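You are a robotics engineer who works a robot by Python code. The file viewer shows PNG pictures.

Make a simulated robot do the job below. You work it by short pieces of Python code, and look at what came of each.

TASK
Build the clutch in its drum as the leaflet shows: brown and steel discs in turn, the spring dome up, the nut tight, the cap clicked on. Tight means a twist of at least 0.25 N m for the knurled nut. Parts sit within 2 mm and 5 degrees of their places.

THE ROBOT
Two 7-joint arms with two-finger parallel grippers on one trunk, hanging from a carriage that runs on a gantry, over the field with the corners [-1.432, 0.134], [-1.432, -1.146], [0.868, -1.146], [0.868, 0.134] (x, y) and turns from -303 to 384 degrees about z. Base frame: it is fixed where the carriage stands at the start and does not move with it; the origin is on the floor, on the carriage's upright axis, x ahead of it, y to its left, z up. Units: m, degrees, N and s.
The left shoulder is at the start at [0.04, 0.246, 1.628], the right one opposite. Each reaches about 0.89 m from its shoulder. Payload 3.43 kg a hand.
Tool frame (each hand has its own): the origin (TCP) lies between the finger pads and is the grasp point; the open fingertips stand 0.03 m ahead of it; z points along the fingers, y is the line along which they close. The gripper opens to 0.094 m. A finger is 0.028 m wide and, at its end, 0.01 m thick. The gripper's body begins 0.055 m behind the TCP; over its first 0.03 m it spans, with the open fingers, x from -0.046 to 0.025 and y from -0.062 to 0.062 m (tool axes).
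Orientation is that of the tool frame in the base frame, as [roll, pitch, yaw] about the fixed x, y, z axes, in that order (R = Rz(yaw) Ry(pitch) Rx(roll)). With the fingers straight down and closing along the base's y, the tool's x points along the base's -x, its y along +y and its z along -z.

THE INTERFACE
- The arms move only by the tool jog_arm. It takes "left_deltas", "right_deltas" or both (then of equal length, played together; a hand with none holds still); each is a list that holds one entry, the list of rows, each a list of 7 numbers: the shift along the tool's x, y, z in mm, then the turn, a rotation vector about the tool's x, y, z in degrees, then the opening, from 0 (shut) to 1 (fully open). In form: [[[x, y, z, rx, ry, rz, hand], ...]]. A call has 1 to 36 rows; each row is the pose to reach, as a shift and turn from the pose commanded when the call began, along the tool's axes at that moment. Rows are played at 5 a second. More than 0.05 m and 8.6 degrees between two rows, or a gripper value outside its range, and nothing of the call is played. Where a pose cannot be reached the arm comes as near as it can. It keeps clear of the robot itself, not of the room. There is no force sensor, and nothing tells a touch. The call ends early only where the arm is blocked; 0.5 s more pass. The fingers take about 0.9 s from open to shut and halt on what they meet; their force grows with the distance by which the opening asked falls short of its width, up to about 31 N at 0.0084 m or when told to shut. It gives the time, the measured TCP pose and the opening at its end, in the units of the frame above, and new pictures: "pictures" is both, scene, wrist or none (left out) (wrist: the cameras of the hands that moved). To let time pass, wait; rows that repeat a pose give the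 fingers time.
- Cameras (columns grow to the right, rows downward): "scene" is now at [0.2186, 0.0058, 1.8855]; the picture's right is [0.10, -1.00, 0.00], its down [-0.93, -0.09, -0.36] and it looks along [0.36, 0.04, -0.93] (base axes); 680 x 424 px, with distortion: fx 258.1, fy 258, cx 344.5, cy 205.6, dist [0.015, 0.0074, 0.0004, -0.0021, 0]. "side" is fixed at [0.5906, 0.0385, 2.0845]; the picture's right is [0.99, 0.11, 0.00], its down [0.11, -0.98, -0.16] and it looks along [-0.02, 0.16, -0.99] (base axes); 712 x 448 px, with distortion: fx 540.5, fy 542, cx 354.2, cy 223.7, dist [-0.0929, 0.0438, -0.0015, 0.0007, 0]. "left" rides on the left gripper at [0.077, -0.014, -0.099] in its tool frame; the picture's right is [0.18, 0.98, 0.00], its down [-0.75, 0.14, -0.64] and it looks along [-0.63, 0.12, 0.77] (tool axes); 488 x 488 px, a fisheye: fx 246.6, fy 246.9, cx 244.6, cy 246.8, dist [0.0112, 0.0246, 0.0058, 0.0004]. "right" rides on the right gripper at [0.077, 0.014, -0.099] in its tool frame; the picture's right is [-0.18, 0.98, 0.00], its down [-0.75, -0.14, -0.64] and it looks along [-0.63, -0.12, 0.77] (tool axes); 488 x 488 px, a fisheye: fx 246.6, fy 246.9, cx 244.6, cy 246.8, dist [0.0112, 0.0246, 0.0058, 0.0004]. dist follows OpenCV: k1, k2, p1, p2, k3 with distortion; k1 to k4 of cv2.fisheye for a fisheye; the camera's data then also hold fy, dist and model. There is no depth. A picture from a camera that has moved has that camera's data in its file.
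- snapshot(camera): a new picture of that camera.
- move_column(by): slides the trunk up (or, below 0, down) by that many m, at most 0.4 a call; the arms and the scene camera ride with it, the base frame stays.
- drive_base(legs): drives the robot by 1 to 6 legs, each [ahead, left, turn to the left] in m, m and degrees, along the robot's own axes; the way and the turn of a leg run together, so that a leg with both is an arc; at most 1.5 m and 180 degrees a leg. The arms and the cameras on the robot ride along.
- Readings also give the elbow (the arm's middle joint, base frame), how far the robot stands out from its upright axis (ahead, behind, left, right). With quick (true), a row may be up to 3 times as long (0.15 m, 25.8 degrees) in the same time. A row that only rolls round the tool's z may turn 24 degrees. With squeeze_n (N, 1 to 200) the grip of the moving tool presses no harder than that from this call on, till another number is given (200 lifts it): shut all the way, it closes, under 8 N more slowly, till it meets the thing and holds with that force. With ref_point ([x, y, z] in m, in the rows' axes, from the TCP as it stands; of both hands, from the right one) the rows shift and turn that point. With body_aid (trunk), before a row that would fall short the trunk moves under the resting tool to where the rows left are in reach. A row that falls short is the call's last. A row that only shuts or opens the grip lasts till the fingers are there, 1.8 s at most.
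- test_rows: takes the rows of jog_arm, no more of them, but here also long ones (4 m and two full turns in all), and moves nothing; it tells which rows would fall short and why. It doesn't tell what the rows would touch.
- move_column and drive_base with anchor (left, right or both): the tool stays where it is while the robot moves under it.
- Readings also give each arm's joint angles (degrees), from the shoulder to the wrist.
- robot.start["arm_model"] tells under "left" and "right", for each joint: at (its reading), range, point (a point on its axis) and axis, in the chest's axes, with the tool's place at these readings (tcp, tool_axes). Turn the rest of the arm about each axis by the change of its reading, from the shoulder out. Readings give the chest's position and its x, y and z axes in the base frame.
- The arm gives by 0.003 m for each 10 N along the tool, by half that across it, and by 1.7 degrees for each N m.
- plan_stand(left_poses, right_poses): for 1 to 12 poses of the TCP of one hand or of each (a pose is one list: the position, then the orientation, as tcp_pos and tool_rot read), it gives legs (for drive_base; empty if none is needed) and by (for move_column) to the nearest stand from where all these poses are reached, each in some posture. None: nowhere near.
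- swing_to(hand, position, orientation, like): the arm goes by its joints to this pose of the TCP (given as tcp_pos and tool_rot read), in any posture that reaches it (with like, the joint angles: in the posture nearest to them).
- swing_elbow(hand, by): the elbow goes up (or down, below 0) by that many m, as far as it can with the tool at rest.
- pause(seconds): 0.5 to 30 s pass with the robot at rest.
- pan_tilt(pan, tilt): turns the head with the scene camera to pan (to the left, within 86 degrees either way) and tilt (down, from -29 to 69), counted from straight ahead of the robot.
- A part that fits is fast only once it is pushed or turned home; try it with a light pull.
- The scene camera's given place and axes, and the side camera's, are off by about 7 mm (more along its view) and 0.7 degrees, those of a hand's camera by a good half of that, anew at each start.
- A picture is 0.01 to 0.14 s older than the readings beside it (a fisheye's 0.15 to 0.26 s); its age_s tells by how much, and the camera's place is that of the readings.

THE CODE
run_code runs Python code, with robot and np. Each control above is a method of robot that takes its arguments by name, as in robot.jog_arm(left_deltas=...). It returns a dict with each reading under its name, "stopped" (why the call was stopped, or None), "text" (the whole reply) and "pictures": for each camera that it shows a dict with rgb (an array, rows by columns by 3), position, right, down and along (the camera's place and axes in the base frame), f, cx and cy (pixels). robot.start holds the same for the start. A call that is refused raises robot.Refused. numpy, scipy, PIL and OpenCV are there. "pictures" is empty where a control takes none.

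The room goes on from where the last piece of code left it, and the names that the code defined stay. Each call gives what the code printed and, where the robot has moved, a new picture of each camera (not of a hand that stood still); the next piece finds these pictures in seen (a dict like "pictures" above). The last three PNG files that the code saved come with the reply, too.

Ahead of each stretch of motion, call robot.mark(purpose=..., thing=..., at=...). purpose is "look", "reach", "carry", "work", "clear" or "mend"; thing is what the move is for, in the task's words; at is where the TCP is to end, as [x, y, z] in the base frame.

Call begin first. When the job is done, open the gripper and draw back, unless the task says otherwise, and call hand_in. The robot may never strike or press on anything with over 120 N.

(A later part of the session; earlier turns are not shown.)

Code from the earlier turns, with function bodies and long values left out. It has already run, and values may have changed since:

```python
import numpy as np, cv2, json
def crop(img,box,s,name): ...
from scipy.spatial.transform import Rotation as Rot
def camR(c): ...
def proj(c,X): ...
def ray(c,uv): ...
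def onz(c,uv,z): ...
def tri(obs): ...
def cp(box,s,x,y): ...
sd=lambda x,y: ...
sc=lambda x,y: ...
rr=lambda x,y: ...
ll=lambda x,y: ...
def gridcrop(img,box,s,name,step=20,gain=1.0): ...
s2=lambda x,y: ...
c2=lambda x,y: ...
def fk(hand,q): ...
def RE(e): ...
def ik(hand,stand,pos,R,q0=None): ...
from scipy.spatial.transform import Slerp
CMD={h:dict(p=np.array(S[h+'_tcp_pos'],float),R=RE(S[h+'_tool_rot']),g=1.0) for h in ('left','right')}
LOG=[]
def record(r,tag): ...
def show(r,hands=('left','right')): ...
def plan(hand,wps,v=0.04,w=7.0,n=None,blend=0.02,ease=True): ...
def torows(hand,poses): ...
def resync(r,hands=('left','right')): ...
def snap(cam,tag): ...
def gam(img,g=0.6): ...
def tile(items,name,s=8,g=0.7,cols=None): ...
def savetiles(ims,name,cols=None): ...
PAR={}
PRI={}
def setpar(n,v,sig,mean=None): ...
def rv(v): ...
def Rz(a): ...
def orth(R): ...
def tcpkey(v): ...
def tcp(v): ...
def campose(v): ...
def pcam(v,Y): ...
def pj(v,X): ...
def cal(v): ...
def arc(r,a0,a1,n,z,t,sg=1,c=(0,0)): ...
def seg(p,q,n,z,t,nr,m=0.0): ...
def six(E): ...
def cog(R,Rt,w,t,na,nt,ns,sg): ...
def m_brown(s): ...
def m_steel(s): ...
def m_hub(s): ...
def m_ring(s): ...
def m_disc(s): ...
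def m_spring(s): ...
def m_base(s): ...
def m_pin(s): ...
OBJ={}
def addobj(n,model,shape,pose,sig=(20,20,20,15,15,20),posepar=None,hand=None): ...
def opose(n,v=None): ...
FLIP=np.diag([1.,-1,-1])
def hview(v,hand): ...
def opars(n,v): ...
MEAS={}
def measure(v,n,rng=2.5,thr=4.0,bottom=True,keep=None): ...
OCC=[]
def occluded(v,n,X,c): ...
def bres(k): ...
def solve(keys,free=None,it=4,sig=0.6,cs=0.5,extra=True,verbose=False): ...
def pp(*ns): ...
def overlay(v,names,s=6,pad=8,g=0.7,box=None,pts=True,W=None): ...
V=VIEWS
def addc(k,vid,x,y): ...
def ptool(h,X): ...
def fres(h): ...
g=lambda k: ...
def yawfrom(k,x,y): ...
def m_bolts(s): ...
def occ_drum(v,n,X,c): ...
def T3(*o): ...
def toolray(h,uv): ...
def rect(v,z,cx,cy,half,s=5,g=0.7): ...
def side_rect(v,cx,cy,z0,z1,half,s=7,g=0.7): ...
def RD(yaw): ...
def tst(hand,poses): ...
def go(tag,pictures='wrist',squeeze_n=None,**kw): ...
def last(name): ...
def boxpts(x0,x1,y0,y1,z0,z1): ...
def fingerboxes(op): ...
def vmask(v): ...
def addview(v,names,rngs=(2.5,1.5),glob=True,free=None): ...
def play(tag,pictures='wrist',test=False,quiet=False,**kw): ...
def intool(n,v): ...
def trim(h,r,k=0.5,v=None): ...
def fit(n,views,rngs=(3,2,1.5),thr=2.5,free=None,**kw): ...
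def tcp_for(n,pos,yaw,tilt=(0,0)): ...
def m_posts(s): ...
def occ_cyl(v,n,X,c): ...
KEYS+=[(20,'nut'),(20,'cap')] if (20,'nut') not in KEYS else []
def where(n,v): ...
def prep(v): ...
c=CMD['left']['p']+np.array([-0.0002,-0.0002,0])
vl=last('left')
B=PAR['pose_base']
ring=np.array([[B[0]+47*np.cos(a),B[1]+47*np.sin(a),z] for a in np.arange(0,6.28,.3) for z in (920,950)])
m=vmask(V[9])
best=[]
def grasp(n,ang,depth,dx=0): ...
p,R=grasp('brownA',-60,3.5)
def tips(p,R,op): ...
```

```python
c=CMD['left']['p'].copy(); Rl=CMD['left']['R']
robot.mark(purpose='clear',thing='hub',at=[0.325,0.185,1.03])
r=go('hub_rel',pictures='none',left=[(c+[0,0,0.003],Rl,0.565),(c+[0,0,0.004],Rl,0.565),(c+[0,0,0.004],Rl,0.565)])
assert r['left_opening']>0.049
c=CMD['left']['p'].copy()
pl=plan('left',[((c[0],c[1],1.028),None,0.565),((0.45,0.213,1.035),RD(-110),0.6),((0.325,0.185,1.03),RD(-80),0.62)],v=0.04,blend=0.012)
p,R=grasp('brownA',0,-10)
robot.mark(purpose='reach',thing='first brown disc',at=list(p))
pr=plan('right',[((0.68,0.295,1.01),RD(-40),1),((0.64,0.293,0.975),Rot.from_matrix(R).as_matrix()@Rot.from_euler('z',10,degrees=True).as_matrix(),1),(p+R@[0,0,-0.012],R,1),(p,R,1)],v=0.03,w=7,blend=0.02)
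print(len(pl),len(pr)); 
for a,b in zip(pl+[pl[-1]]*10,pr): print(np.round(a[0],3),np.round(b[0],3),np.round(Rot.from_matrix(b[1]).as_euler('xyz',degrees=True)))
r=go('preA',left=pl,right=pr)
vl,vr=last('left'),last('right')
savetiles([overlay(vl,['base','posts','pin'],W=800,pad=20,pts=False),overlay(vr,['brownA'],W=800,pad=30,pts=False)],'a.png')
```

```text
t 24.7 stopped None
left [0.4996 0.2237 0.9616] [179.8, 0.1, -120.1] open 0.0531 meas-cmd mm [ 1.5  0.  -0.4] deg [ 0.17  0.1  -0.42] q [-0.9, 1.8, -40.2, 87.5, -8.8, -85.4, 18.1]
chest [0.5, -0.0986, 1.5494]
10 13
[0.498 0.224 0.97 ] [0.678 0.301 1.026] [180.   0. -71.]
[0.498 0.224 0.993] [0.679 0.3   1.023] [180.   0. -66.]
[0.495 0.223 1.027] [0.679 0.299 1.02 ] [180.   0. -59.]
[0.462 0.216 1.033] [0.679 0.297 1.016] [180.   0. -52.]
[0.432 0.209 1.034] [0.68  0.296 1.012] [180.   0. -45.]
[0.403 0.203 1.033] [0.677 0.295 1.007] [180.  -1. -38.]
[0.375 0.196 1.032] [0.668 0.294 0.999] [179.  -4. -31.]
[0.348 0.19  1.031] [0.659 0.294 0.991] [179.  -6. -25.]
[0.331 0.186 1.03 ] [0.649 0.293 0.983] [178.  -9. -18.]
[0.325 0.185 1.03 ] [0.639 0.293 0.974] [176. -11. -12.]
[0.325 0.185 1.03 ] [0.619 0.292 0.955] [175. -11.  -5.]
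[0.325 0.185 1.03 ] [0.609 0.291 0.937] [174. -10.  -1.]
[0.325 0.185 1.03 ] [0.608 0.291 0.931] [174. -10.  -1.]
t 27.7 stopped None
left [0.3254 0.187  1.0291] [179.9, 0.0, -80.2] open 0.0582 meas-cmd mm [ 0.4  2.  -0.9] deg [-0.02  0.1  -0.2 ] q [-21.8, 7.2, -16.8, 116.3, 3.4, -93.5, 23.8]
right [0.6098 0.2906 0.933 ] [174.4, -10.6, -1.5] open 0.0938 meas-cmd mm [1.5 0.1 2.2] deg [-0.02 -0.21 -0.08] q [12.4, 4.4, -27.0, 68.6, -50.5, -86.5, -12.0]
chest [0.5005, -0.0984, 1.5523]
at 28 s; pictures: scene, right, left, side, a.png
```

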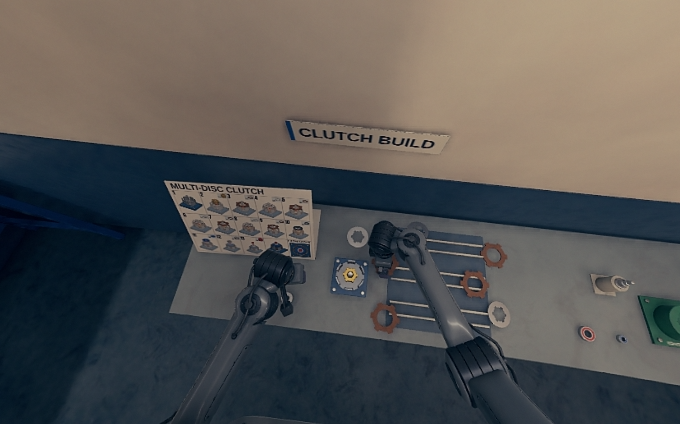

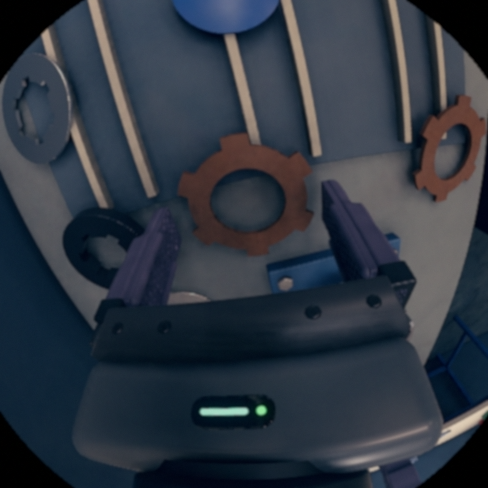

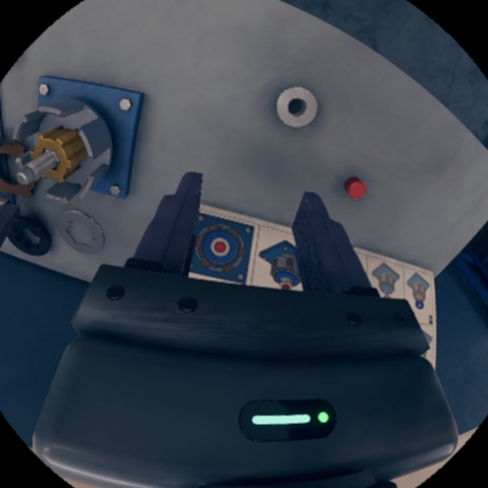

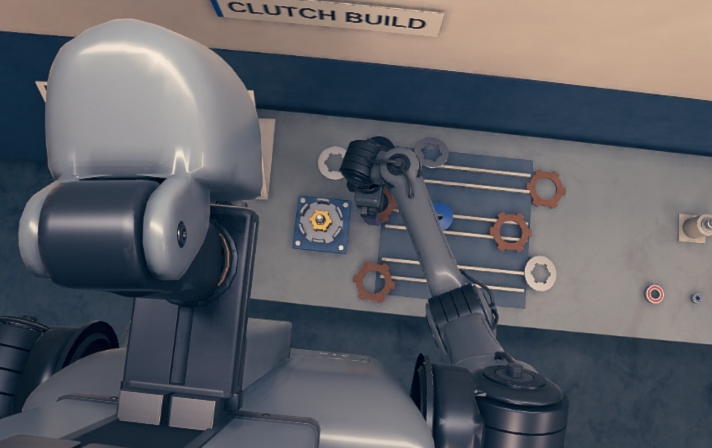

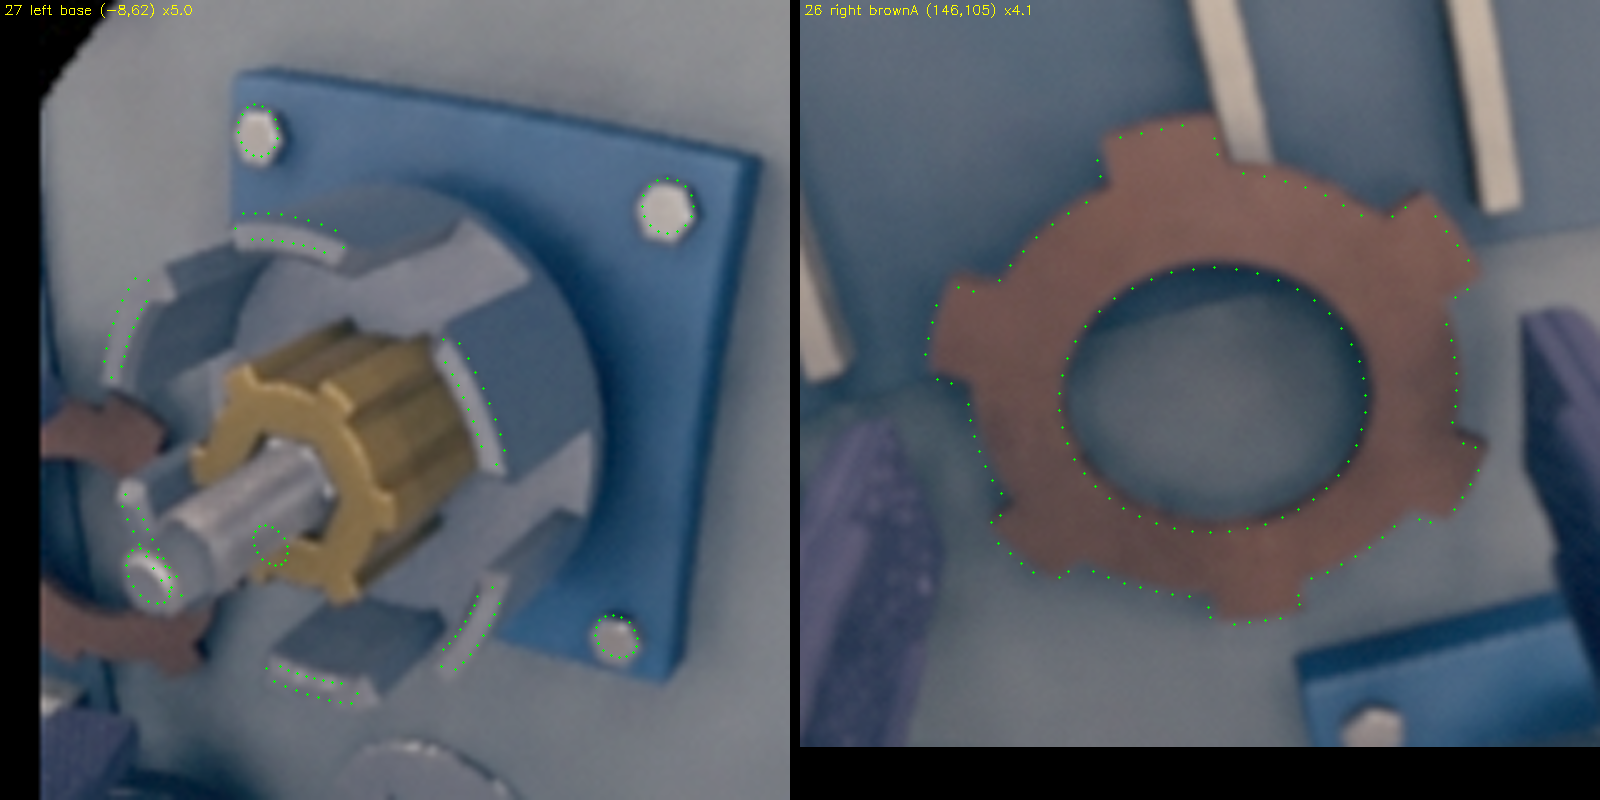

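```python
def occ_drum(v,n,X,c):
    if n in ('pin','posts','shaft') or n.startswith('in_') or n.startswith('d_'): return np.zeros(len(X),bool)
    q=PAR['pose_base']; out=np.zeros(len(X),bool)
    for z,r in [(q[2]+k,48) for k in range(2,51,4)]+[(q[2]+k,10) for k in range(50,90,4)]:
        t=(z-X[:,2])/(c[2]-X[:,2]); Y=X+t[:,None]*(c-X); out|=(t>0)&(np.hypot(Y[:,0]-q[0],Y[:,1]-q[1])<r)
    return out
def occ_shaft(v,n,X,c):
    out=np.zeros(len(X),bool)
    if n.startswith('d_') or n.startswith('in_'):
        q=PAR['pose_base']
        for z in np.arange(946,988,2):
            t=(z-X[:,2])/(c[2]-X[:,2]); Y=X+t[:,None]*(c-X); out|=(t>0)&(np.hypot(Y[:,0]-q[0],Y[:,1]-q[1])<(9.3 if z<980 else 7))
    if n.startswith('d_'):
        for z in np.arange(916,947.1,1.5):
            t=(z-X[:,2])/(c[2]-X[:,2]); Y=X+t[:,None]*(c-X)-q[:3]; rr_=np.hypot(Y[:,0],Y[:,1]); a=(np.arctan2(Y[:,1],Y[:,0])+np.pi/6)%(np.pi/3)-np.pi/6
            out|=(t>0.003)&(rr_>40.6)&(rr_<47.8)&(np.abs(rr_*np.sin(a))>9)
            if n!='d_hub': out|=(t>0.003)&((rr_<20.2)|((rr_<24)&(np.abs(rr_*np.sin(a))<4.2)))
    return out
OCC[:]=[occ_drum,occ_cyl,occ_shaft]
for k in PAR:
    if k.startswith('tcp_'): PRI[k]=(PRI[k][0],np.array([.75,.75,.75,.12,.12,.12]))
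TSIG=[.75,.75,.75,.12,.12,.12]
print(addview(vr,'brownA brownB steelB black spring base',rngs=(3.5,2.5,1.5)))
print(addview(vl,'base posts nut cap',rngs=(3.5,2.5,1.5)))
B=PAR['pose_base']
addobj('d_hub',m_hub,'s_hub',[B[0],B[1],947,0,0,0],sig=(.3,.3,2,1e-6,1e-6,3))
vs=snap('side','preA'); prep(vs)
fit('d_hub',[vl,vs],bottom=False); KEYS+=[(vl['id'],'d_hub'),(vs['id'],'d_hub')]
KEYS[:]=list(dict.fromkeys(KEYS))
res=solve(KEYS,it=3,cs=0.4)
print({k:round(x,2) for k,x in res.items() if k[0] in (vl['id'],vr['id'])})
pp('mount_left','mount_right','finger','pose_base','pose_d_hub','s_brown','s_steel','s_black','pose_brownA','pose_steelB','pose_black',tcpkey(vl),tcpkey(vr))
print(np.round(intool('brownA',vr),2).tolist())
savetiles([overlay(vl,['d_hub','base','posts','pin'],W=800,pad=20),overlay(vr,['brownA'],W=800,pad=10),overlay(vr,['steelB'],W=800,pad=10),overlay(vr,['black'],W=800,pad=10,g=0.45)],'a.png',2)
```

```text
{'brownA': (0.35, 88), 'brownB': (0.38, 119), 'steelB': (0.42, 35), 'black': (0.57, 56), 'spring': (0.46, 9), 'base': (0.69, 1)}
{'base': (0.23, 31), 'posts': (0.26, 82), 'nut': (0.18, 47), 'cap': (0.17, 33)}
d_hub {27: (0.41, 56), 28: (0.29, 46)}
pose_d_hub [497.77, 224.08, 947.26, 0.0, 0.0, -0.25] +- [0.17, 0.15, 0.26, 0.0, 0.0, 0.52]
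{(26, 'brownA'): 0.28, (26, 'brownB'): 0.26, (26, 'steelB'): 0.36, (26, 'black'): 0.45, (26, 'spring'): 0.37, (26, 'base'): 0.55, (27, 'base'): 0.24, (27, 'posts'): 0.22, (27, 'nut'): 0.17, (27, 'cap'): 0.17, (27, 'd_hub'): 0.42}
mount_left [-5.56, -2.71, 2.19, -0.28, -0.37, -0.09] +- [0.3, 0.24, 0.48, 0.05, 0.06, 0.08]
mount_right [4.28, -0.91, -1.39, -0.16, -0.57, -0.03] +- [0.36, 0.29, 0.53, 0.06, 0.06, 0.08]
finger [13.54, 47.8, 30.01] +- [0.18, 0.2, 0.35]
pose_base [497.66, 223.89, 897.43, 0.0, 0.0, 0.1] +- [0.2, 0.23, 0.5, 0.0, 0.0, 0.08]
pose_d_hub [497.76, 224.01, 947.11, 0.0, 0.0, -0.26] +- [0.22, 0.23, 0.53, 0.0, 0.0, 0.54]
s_brown [25.21, 40.27, 47.38, 8.53, 3.75] +- [0.05, 0.06, 0.08, 0.06, 0.31]
s_steel [20.46, 39.1, 24.37, 4.61, 3.0] +- [0.1, 0.09, 0.14, 0.14, 1.0]
s_black [19.56, 39.51, 21.62, 4.25, 8.15] +- [0.17, 0.1, 0.27, 0.27, 0.4]
pose_brownA [615.41, 286.38, 891.38, -5.76, -10.13, -1.99] +- [0.28, 0.31, 0.53, 0.24, 0.23, 0.14]
pose_steelB [727.43, 415.64, 889.9, -12.21, -0.27, -9.15] +- [0.47, 0.53, 0.7, 0.33, 0.36, 0.73]
pose_black [604.76, 399.78, 895.53, -3.16, -10.52, 14.07] +- [0.36, 0.4, 0.58, 0.32, 0.29, 0.76]
tcp_left_14 [-0.25, -0.98, -0.63, -0.06, -0.01, -0.09] +- [0.31, 0.32, 0.27, 0.09, 0.07, 0.05]
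tcp_right_14 [-0.68, 0.92, -0.21, -0.02, -0.1, -0.02] +- [0.38, 0.36, 0.36, 0.08, 0.1, 0.06]
[-1.41, -1.07, -42.0, 0.16, 0.39, 0.06]
at 28 s; pictures: a.png
```

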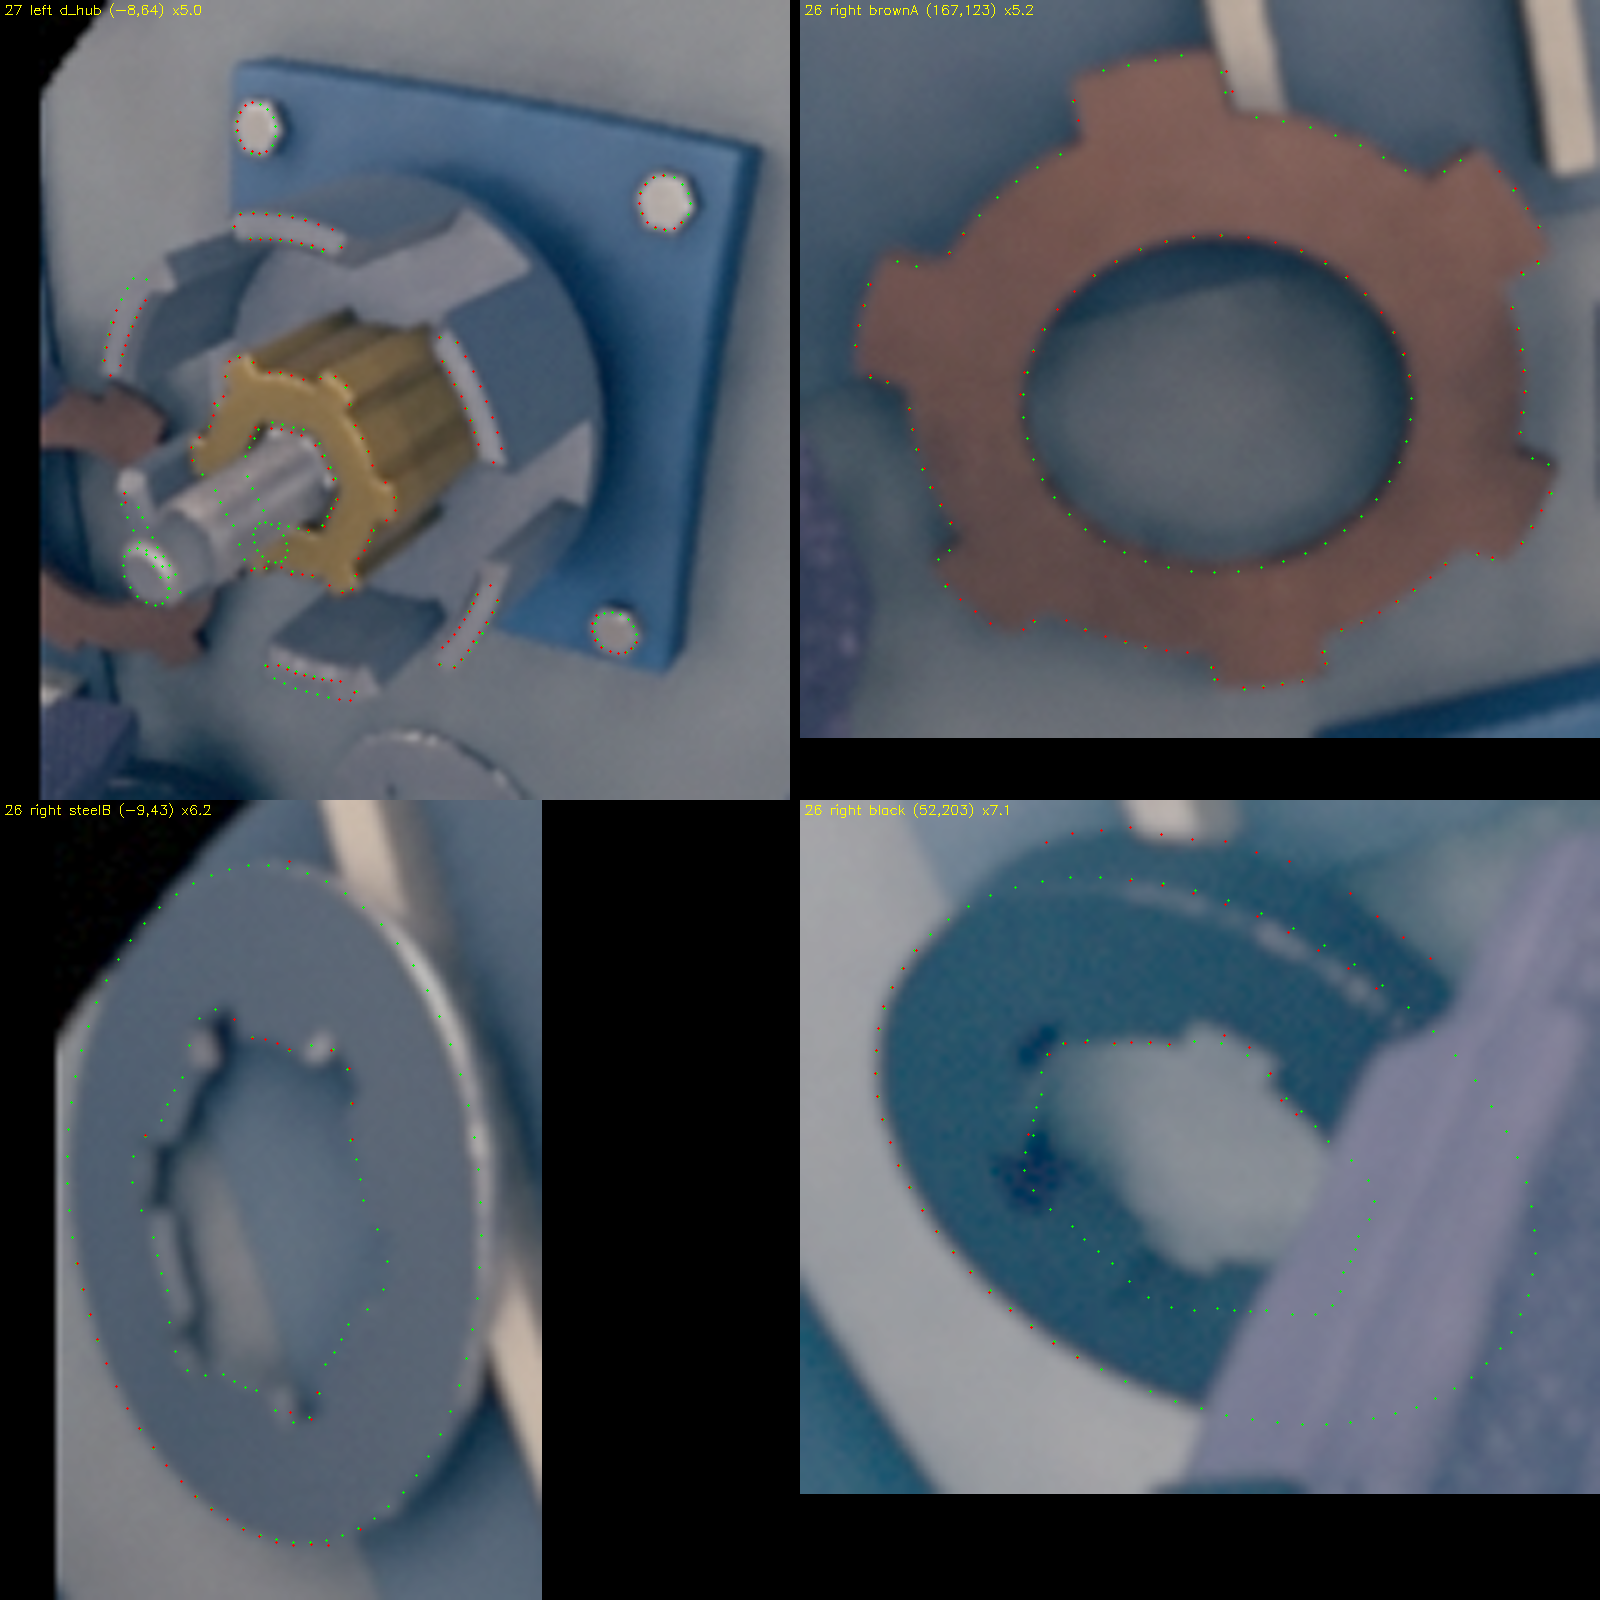

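```python
trim('right',r,1.0,vr); trim('left',r,0.7,vl)
p,R=grasp('brownA',0,3.7); print(tips(p,R,94).min(0))
robot.mark(purpose='reach',thing='first brown disc',at=list(p))
pr=plan('right',[(p+R@[0,0,-0.008],R,1),(p,R,1)],v=0.007,blend=0.003)
pr+=[(p,R,0.0)]
r=go('gripA',right=pr,squeeze_n=12)
vr=last('right')
print(addview(vr,'brownB steelB'))
addobj('in_b1',m_brown,'s_brown',[0,0,-26.3,0,0,0],sig=(3,3,3,4,4,5),hand='right')
fit('in_b1',[vr]); savetiles([overlay(vr,['in_b1'],W=900,pad=30)],'a.png')
```

```text
[599.9 229.5 880. ]
t 33.9 stopped None
right [0.6111 0.2882 0.9169] [174.5, -9.9, -1.6] open 0.0807 meas-cmd mm [ 0.3 -0.8 -0.2] deg [-0.02  0.41 -0.11] q [13.5, 5.8, -30.0, 66.0, -48.2, -82.2, -12.2]
chest [0.5005, -0.0984, 1.5523]
{'brownB': (0.29, 97), 'steelB': (0.5, 44)}
in_b1 {29: (0.29, 72)}
pose_in_b1 [0.03, -0.21, -25.02, -0.0, -0.19, -0.05] +- [0.19, 0.09, 0.36, 0.41, 0.37, 0.23]
at 34 s; pictures: scene, right, side, a.png
```

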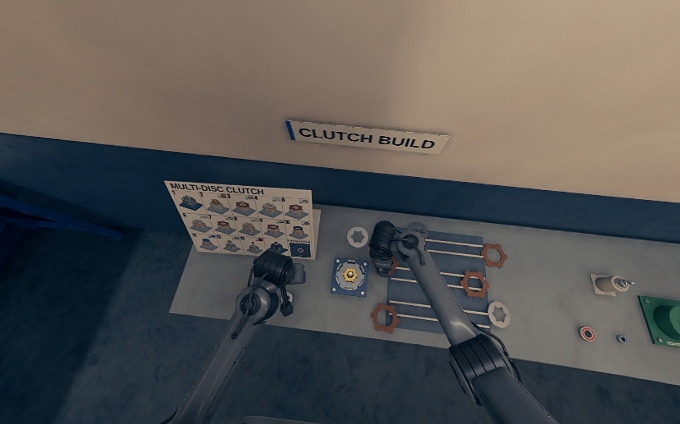

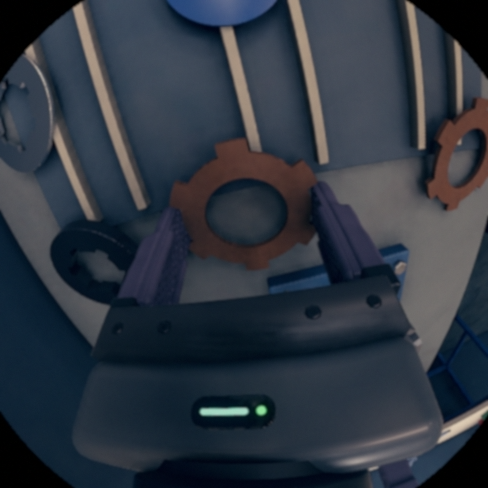

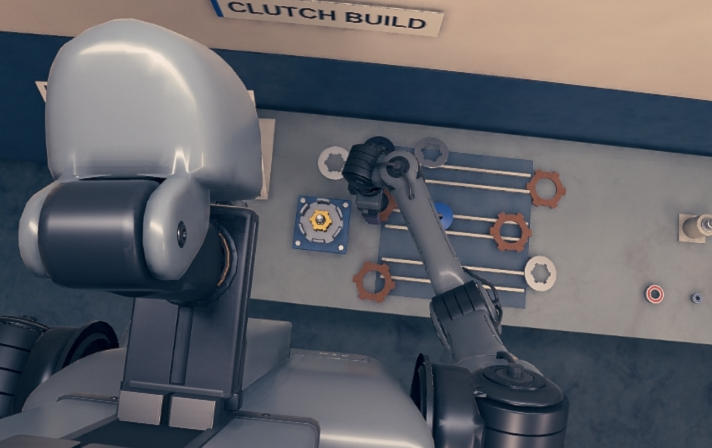

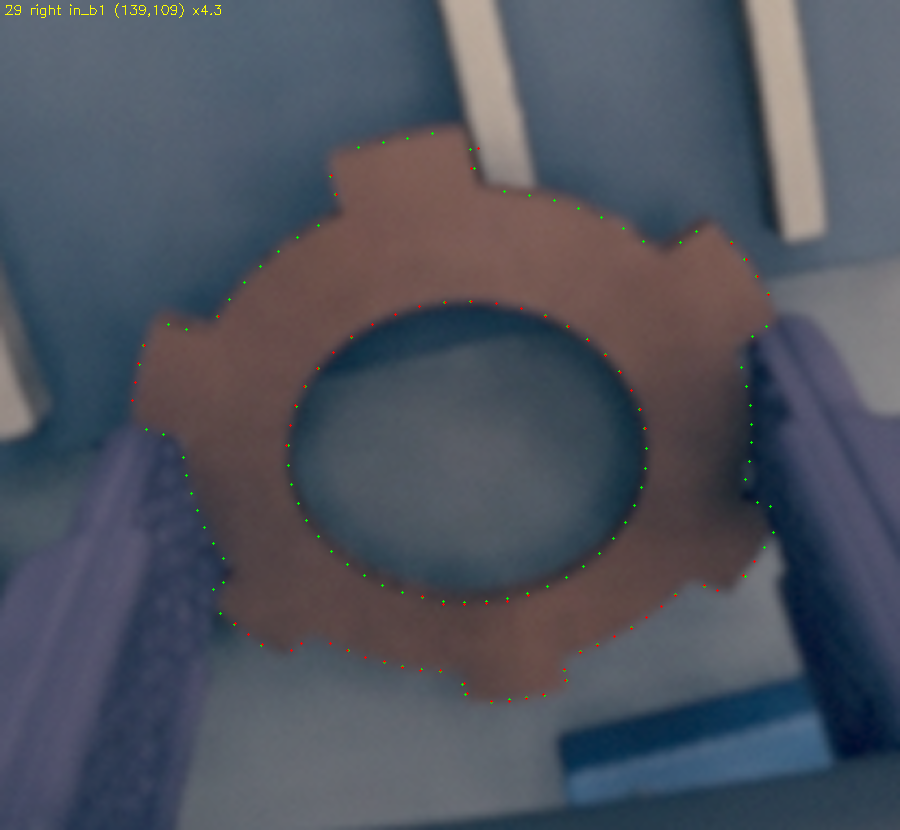

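```python
def carry(hand,n,yaw,ztop,zpass=1026,lift=0.03,v=0.035):
    B=PAR['pose_base']; p,R=tcp_for(n,(B[0],B[1],ztop),yaw+B[5])
    c=CMD[hand]['p']; R0=CMD[hand]['R']; sl=Slerp([0,1],Rot.from_matrix([R0,R]))
    zo=p[2]-ztop/1e3   # tcp above the disc's top
    zp=zpass/1e3
    a=c+R0@[0,0,-0.012]
    d=np.r_[c[:2]-p[:2],0]; L=np.linalg.norm(d); d/=L
    w=[(a,R0,0)]
    m1=max(min(L-0.012,0.20),0.10)
    if L>0.24: w.append((np.r_[(p+d*(L-0.03))[:2],c[2]+0.05],sl(0.12).as_matrix(),0)); m1=0.15
    w.append((np.r_[(p+d*m1)[:2],zp-0.025],sl(0.55).as_matrix(),0))
    w.append((np.r_[(p+d*0.065)[:2],zp+0.002],sl(0.9).as_matrix(),0))
    w.append((np.r_[p[:2],zp+0.002],R,0)); w.append((p,R,0))
    pl=plan(hand,w,v=v,blend=0.016)
    return pl,p,R
def showpl(pl):
    B=PAR['pose_base']
    for p,R,g in pl: print(np.round(p*1e3),'r=%.0f'%np.hypot(p[0]*1e3-B[0],p[1]*1e3-B[1]),np.round(Rot.from_matrix(R).as_euler('xyz',degrees=True)),round(g,2))
pl,p,R=carry('right','in_b1',0,958.5); showpl(pl)
robot.mark(purpose='carry',thing='first brown disc',at=list(p))
r=go('b1_over',right=pl)
vr=last('right'); vr['held']=[('in_b1',48,-4,0)]
vl=snap('left','b1_over'); prep(vl); vl['with_right']=vr
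fit('in_b1',[vr]); where('in_b1',vr)
savetiles([overlay(vr,['in_b1','base','pin','d_hub'],W=800,pad=10,pts=False),overlay(vl,['in_b1','base','pin','posts'],W=800,pad=10,pts=False)],'a.png')
```

```text
[610. 289. 924.] r=130 [175. -10.  -1.] 0.0
[607. 289. 944.] r=127 [175.  -9.  -1.] 0.0
[603. 286. 976.] r=122 [176.  -7.  -1.] 0.0
[ 594.  279. 1004.] r=111 [178.  -4.  -1.] 0.0
[ 568.  264. 1020.] r=81 [179.  -2.  -0.] 0.0
[ 540.  248. 1028.] r=49 [180.  -1.  -0.] 0.0
[ 511.  231. 1028.] r=15 [180.  -0.   0.] 0.0
[ 498.  224. 1011.] r=0 [-180.    0.    0.] 0.0
[498. 224. 990.] r=0 [-180.    0.    0.] 0.0
[498. 224. 984.] r=0 [-180.    0.    0.] 0.0
t 36.4 stopped None
right [0.4989 0.2236 0.9827] [179.9, 0.3, 0.3] open 0.0806 meas-cmd mm [ 1.2 -0.5 -0.8] deg [-0.1   0.11  0.15] q [2.7, 0.7, -33.0, 86.5, -54.3, -87.2, -2.2]
chest [0.5004, -0.0984, 1.5523]
in_b1 {30: (0.29, 67)}
pose_in_b1 [-0.2, -0.19, -25.79, -0.11, 0.32, -0.03] +- [0.19, 0.1, 0.37, 0.32, 0.38, 0.18]
in_b1 rel. drum axis [ 0.72 -0.19] z 957.0 lean [0.62 0.22] yaw 0.17
at 36 s; pictures: scene, right, side, a.png
```

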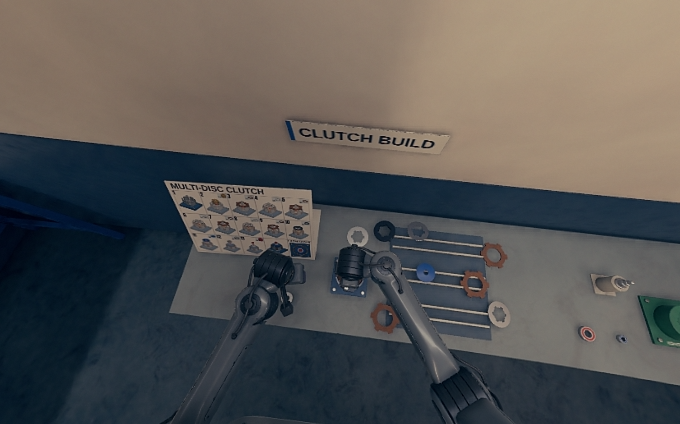

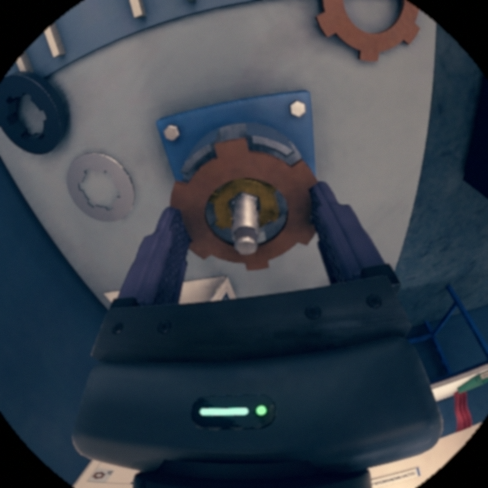

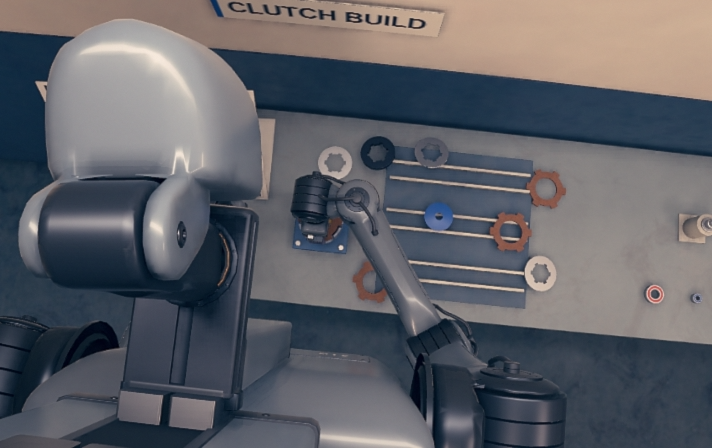

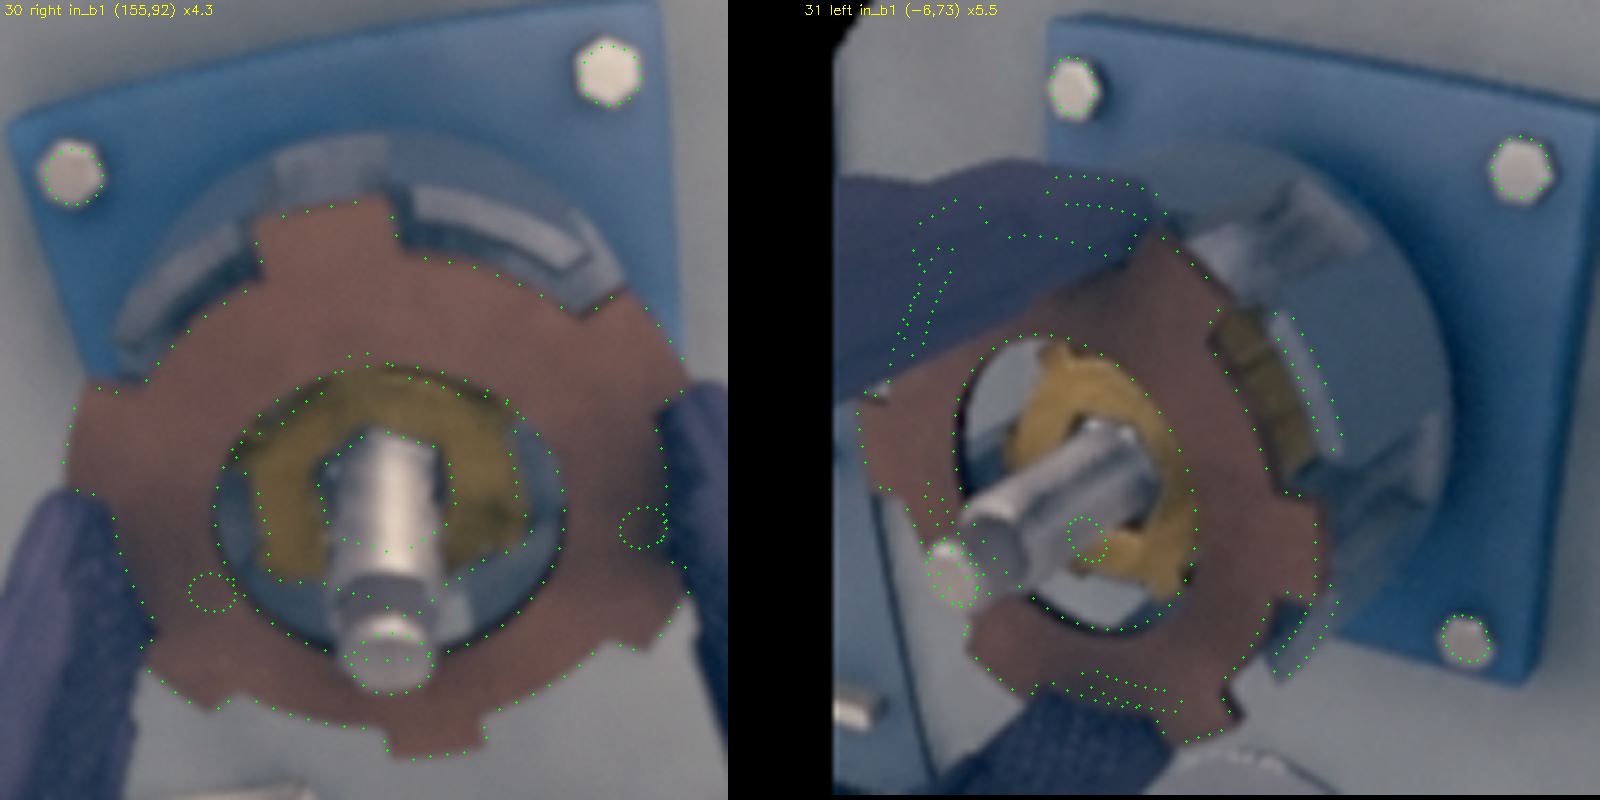

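```python
def occ_cyl(v,n,X,c):
    out=np.zeros(len(X),bool)
    for m,rad,z0,z1 in v.get('held',[]):
        if m==n: continue
        p,R=opose(m,v); Xl=(X-p)@R; cl=(c-p)@R
        for z in np.arange(z0,z1+.1,2):
            t=(z-Xl[:,2])/(cl[2]-Xl[:,2]); Y=Xl+t[:,None]*(cl-Xl); rr_=np.hypot(Y[:,0],Y[:,1]); ins=rr_<rad
            if OBJ[m]['model'] is m_brown:
                a=(np.arctan2(Y[:,1],Y[:,0])+np.pi/6)%(np.pi/3)-np.pi/6
                ins=((rr_<42)|((rr_<49)&(np.abs(rr_*np.sin(a))<10.2)))&(rr_>23.8)
            if OBJ[m]['model'] is m_steel: ins&=rr_>19
            out|=(t>0)&(t<1)&ins
    if n=='posts':
        q=PAR['pose_base']
        for z in np.arange(948,988,3):
            t=(z-X[:,2])/(c[2]-X[:,2]); Y=X+t[:,None]*(c-X); out|=(t>0)&(np.hypot(Y[:,0]-q[0],Y[:,1]-q[1])<10.5)
    return out
OCC[:]=[occ_drum,occ_cyl,occ_shaft]
def other_hand(v,hv):
    h=hv['name']; v['with_'+h]=hv; tp,tR=tcp(hv); op=LOG[hv['log']]['r'][h+'_opening']*1000
    v['block']=[]
    for b in fingerboxes(op+0)+[boxpts(-48,30,-64,64,-100,-53)]:
        b=b.copy(); u=pj(v,b@tR.T+tp); cen=u.mean(0); u=u+2*(u-cen)/np.linalg.norm(u-cen,axis=1)[:,None]
        v['block'].append(cv2.convexHull(np.round(np.clip(u,-2000,2000)).astype(np.int32))[:,0])
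    v.pop('mask',None)
def check_over(n,vr,rad,th,extra='',glob=False,thr=2.5):
    vr['held']=[(n,rad,-th,0)]
    vl=snap('left',vr['tag']); prep(vl); other_hand(vl,vr); vl['held']=vr['held']
    print(addview(vr,'base posts pin '+extra,rngs=(2.5,1.5))); print(addview(vl,'base posts nut cap',rngs=(3,1.5)))
    ks=[k for k in KEYS if k[0] in (vr['id'],vl['id'])]+[(vr['id'],n),(vl['id'],n)]
    for rng in (2.5,1.5):
        for v in (vr,vl): measure(v,n,rng,thr=thr)
        res=solve(ks,free=[OBJ[n]['pose'],tcpkey(vr),tcpkey(vl)],it=2,cs=0.4,extra=False)
    KEYS.extend([(vr['id'],n),(vl['id'],n)])
    if glob: res=solve(KEYS,it=2,cs=0.4); pp('mount_left','mount_right','pose_base')
    print({k:(round(res[k],2),len(MEAS[k]['idx'])) for k in ks if k in res})
    pp(OBJ[n]['pose'],tcpkey(vr),tcpkey(vl)); where(n,vr)
    savetiles([overlay(vr,[n,'base','pin','posts'],W=800,pad=10),overlay(vl,[n,'base','posts'],W=800,pad=10)],'a.png')
    return vl
vl=check_over('in_b1',vr,48,4,extra='steelA black brownB',glob=True)
```

```text
{'base': (0.35, 23), 'posts': (0.35, 36), 'pin': (0.61, 10), 'steelA': (0.51, 54), 'black': (0.61, 70), 'brownB': (0.37, 36)}
{'base': (0.25, 31), 'posts': (0.25, 32), 'nut': (0.16, 47), 'cap': (0.21, 33)}
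mount_left [-5.61, -2.67, 2.19, -0.27, -0.35, -0.07] +- [0.29, 0.23, 0.46, 0.05, 0.06, 0.08]
mount_right [4.2, -0.98, -1.21, -0.18, -0.58, -0.03] +- [0.32, 0.26, 0.49, 0.05, 0.06, 0.08]
pose_base [497.7, 223.91, 897.46, 0.0, 0.0, 0.1] +- [0.19, 0.21, 0.48, 0.0, 0.0, 0.08]
{(30, 'base'): (0.36, 23), (30, 'posts'): (0.33, 36), (30, 'pin'): (0.56, 10), (30, 'steelA'): (0.51, 54), (30, 'black'): (0.52, 70), (30, 'brownB'): (0.31, 36), (32, 'base'): (0.26, 31), (32, 'posts'): (0.24, 32), (32, 'nut'): (0.16, 47), (32, 'cap'): (0.21, 33), (30, 'in_b1'): (0.3, 66), (32, 'in_b1'): (0.57, 35)}
pose_in_b1 [-0.11, -0.14, -25.55, -0.03, 0.05, -0.15] +- [0.3, 0.22, 0.53, 0.28, 0.32, 0.19]
tcp_right_16 [-0.67, -0.26, -0.14, -0.09, 0.03, 0.02] +- [0.33, 0.27, 0.31, 0.07, 0.09, 0.05]
tcp_left_16 [0.13, -0.53, -0.66, -0.05, -0.04, -0.03] +- [0.31, 0.32, 0.26, 0.1, 0.08, 0.05]
in_b1 rel. drum axis [ 0.09 -0.45] z 957.1 lean [0.39 0.22] yaw 0.07
at 36 s; pictures: a.png
```

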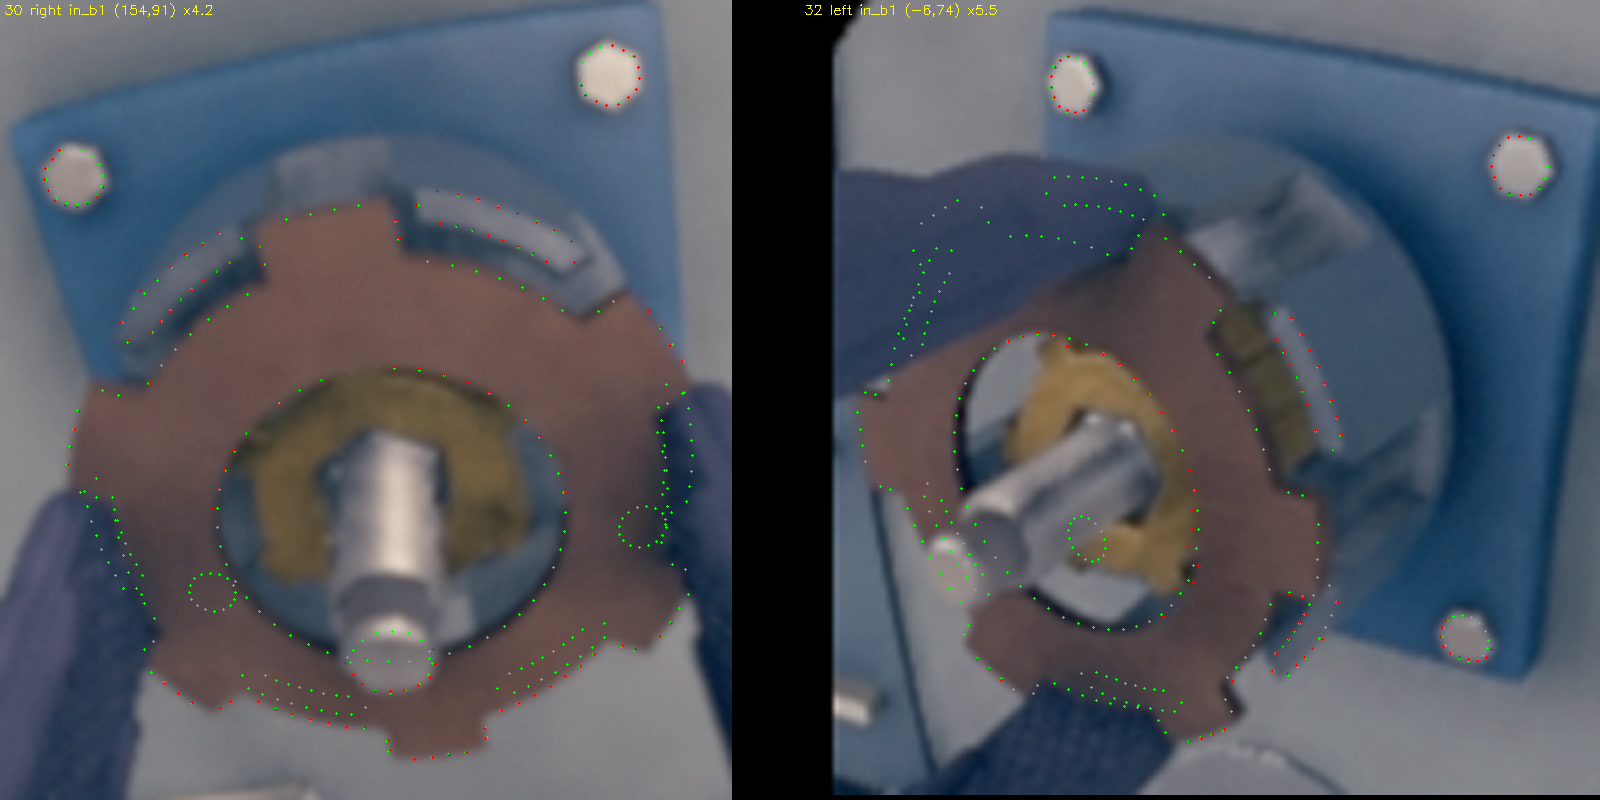

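```python
def settle(hand,n,v,r,yaw,tipz=947.8,ztop=None):
    trim(hand,r,1.0,v); B=PAR['pose_base']; q=PAR[OBJ[n]['pose']]
    p,R=tcp_for(n,(B[0],B[1],950),yaw+B[5])
    if ztop is None:
        op=r[hand+'_opening']*1000; low=min((p*1e3+R@np.array([a*13.5,s*(op/2+3),30]))[2] for a in (1,-1) for s in (1,-1))
        p[2]+=(tipz-low)/1e3
    else: p[2]+=(ztop-950)/1e3
    print('shift',np.round((p-CMD[hand]['p'])*1e3,2),'turn',np.round(Rot.from_matrix(R@CMD[hand]['R'].T).as_rotvec(degrees=True),2))
    return p,R
p,R=settle('right','in_b1',vr,r,0)
robot.mark(purpose='carry',thing='first brown disc',at=list(p))
pl=plan('right',[(p,R,0)],v=0.004)
r=go('b1_rel',right=pl+[(p,R,0),(p,R,1.0)])
vr=last('right'); vl=snap('left','b1_rel'); prep(vl); other_hand(vl,vr)
B=PAR['pose_base']
addobj('d_b1',m_brown,'s_brown',[B[0],B[1],918.5,0,0,0],sig=(1,1,5,3,3,3))
savetiles([overlay(vr,['d_b1','base'],W=800,pad=30,pts=False),overlay(vl,['d_b1','base'],W=800,pad=20,pts=False)],'a.png')
```

```text
shift [-0.26  0.35 -4.84] turn [ 0.21 -0.39 -0.07]
t 38.0 stopped None
right [0.4975 0.2244 0.9771] [-180.0, -0.3, 0.2] open 0.0941 meas-cmd mm [-0.3  0.4 -0.7] deg [-0.03 -0.25 -0.04] q [3.6, 1.3, -34.6, 85.4, -53.3, -86.4, -1.7]
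chest [0.5005, -0.0984, 1.5523]
at 38 s; pictures: scene, right, side, a.png
```

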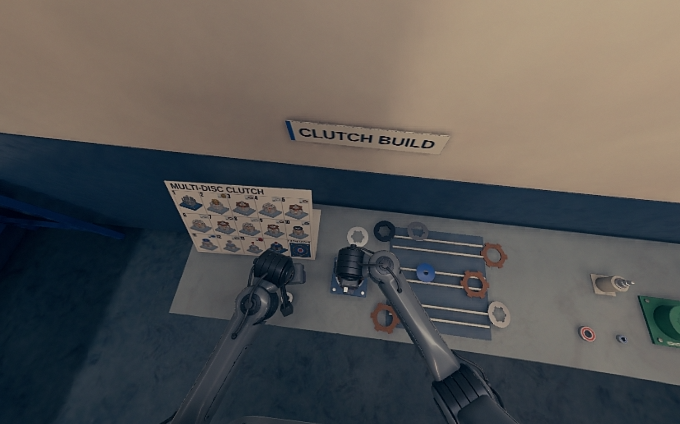

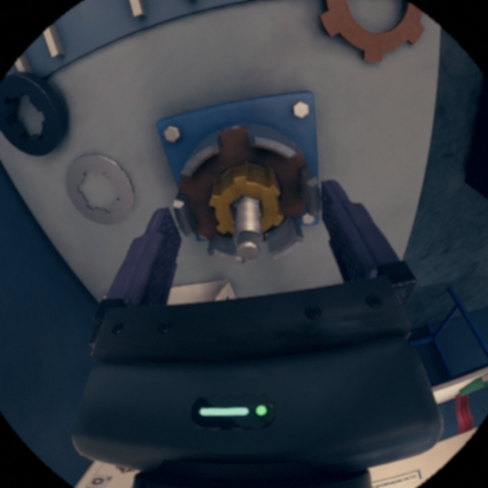

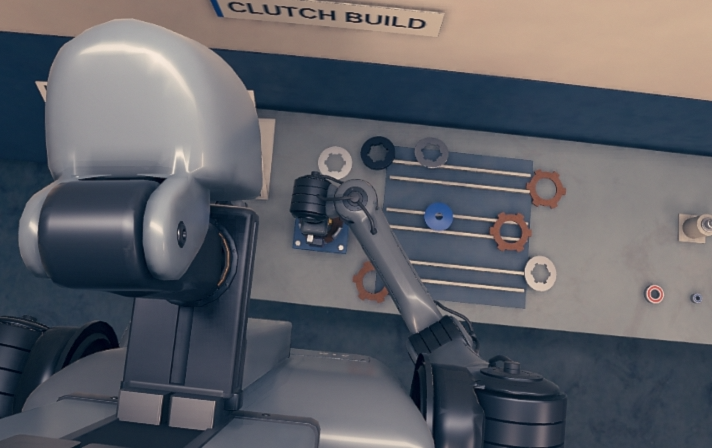

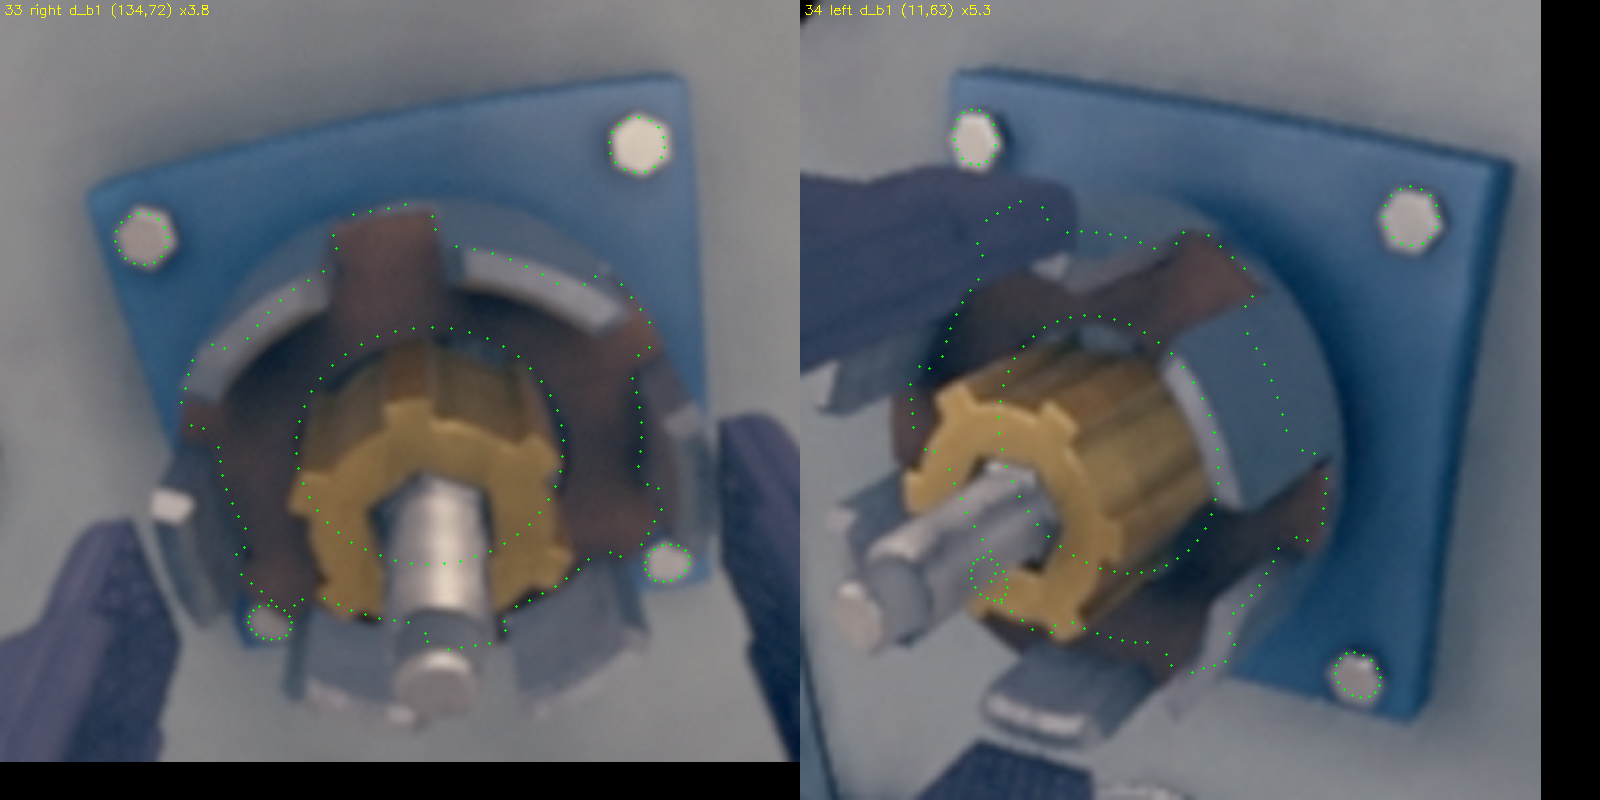

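```python
def check_in(n,vr=None,vl=None,rngs=(4,3,2,1.5),thr=1.5):
    vr=snap('right','chk'); prep(vr); vl=snap('left','chk'); prep(vl); other_hand(vl,vr)
    addview(vr,'base posts'); addview(vl,'base posts nut cap')
    fit(n,[vr,vl],rngs=rngs,thr=thr,bottom=False)
    savetiles([overlay(vr,[n],W=800,pad=25,g=0.55),overlay(vl,[n],W=800,pad=25,g=0.55)],'b.png')
    return vr,vl
vr,vl=check_in('d_b1')
def reach(hand,n,ang,above=9,zpass=1024,op=1.0,v=0.04,pR=None):
    p,R=pR or grasp(n,ang,-above); c=CMD[hand]['p']; R0=CMD[hand]['R']; sl=Slerp([0,1],Rot.from_matrix([R0,R])); zp=zpass/1e3
    d=np.r_[p[:2]-c[:2],0]; L=np.linalg.norm(d); d/=L
    w=[(np.r_[c[:2],zp],R0,None),(np.r_[(c+d*0.075)[:2],zp],sl(min(0.5,0.075/L)).as_matrix(),op)]
    w+=[(p+R@[0,0,-0.04],R,op),(p,R,op)]
    return plan(hand,w,v=v,blend=0.016),p,R
pl,p,R=reach('right','steelA',0,op=0.96); showpl(pl)
```

```text
d_b1 {35: (0.68, 68), 36: (0.52, 40)}
pose_d_b1 [498.01, 223.79, 919.87, 1.98, -0.88, -0.03] +- [0.17, 0.12, 0.2, 0.48, 0.44, 0.33]
[498. 224. 986.] r=0 [-180.   -0.    0.] 1.0
[ 498.  224. 1009.] r=0 [-180.   -0.    0.] 1.0
[ 500.  247. 1024.] r=23 [180.  -0.   1.] 0.99
[ 503.  286. 1024.] r=62 [180.   0.   2.] 0.97
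[ 506.  319. 1006.] r=95 [180.   0.   3.] 0.96
[509. 348. 980.] r=125 [180.   0.   4.] 0.96
[510. 370. 952.] r=146 [180.   0.   4.] 0.96
[510. 370. 929.] r=147 [180.   0.   4.] 0.96
[510. 370. 921.] r=147 [180.   0.   4.] 0.96
at 38 s; pictures: b.png
```

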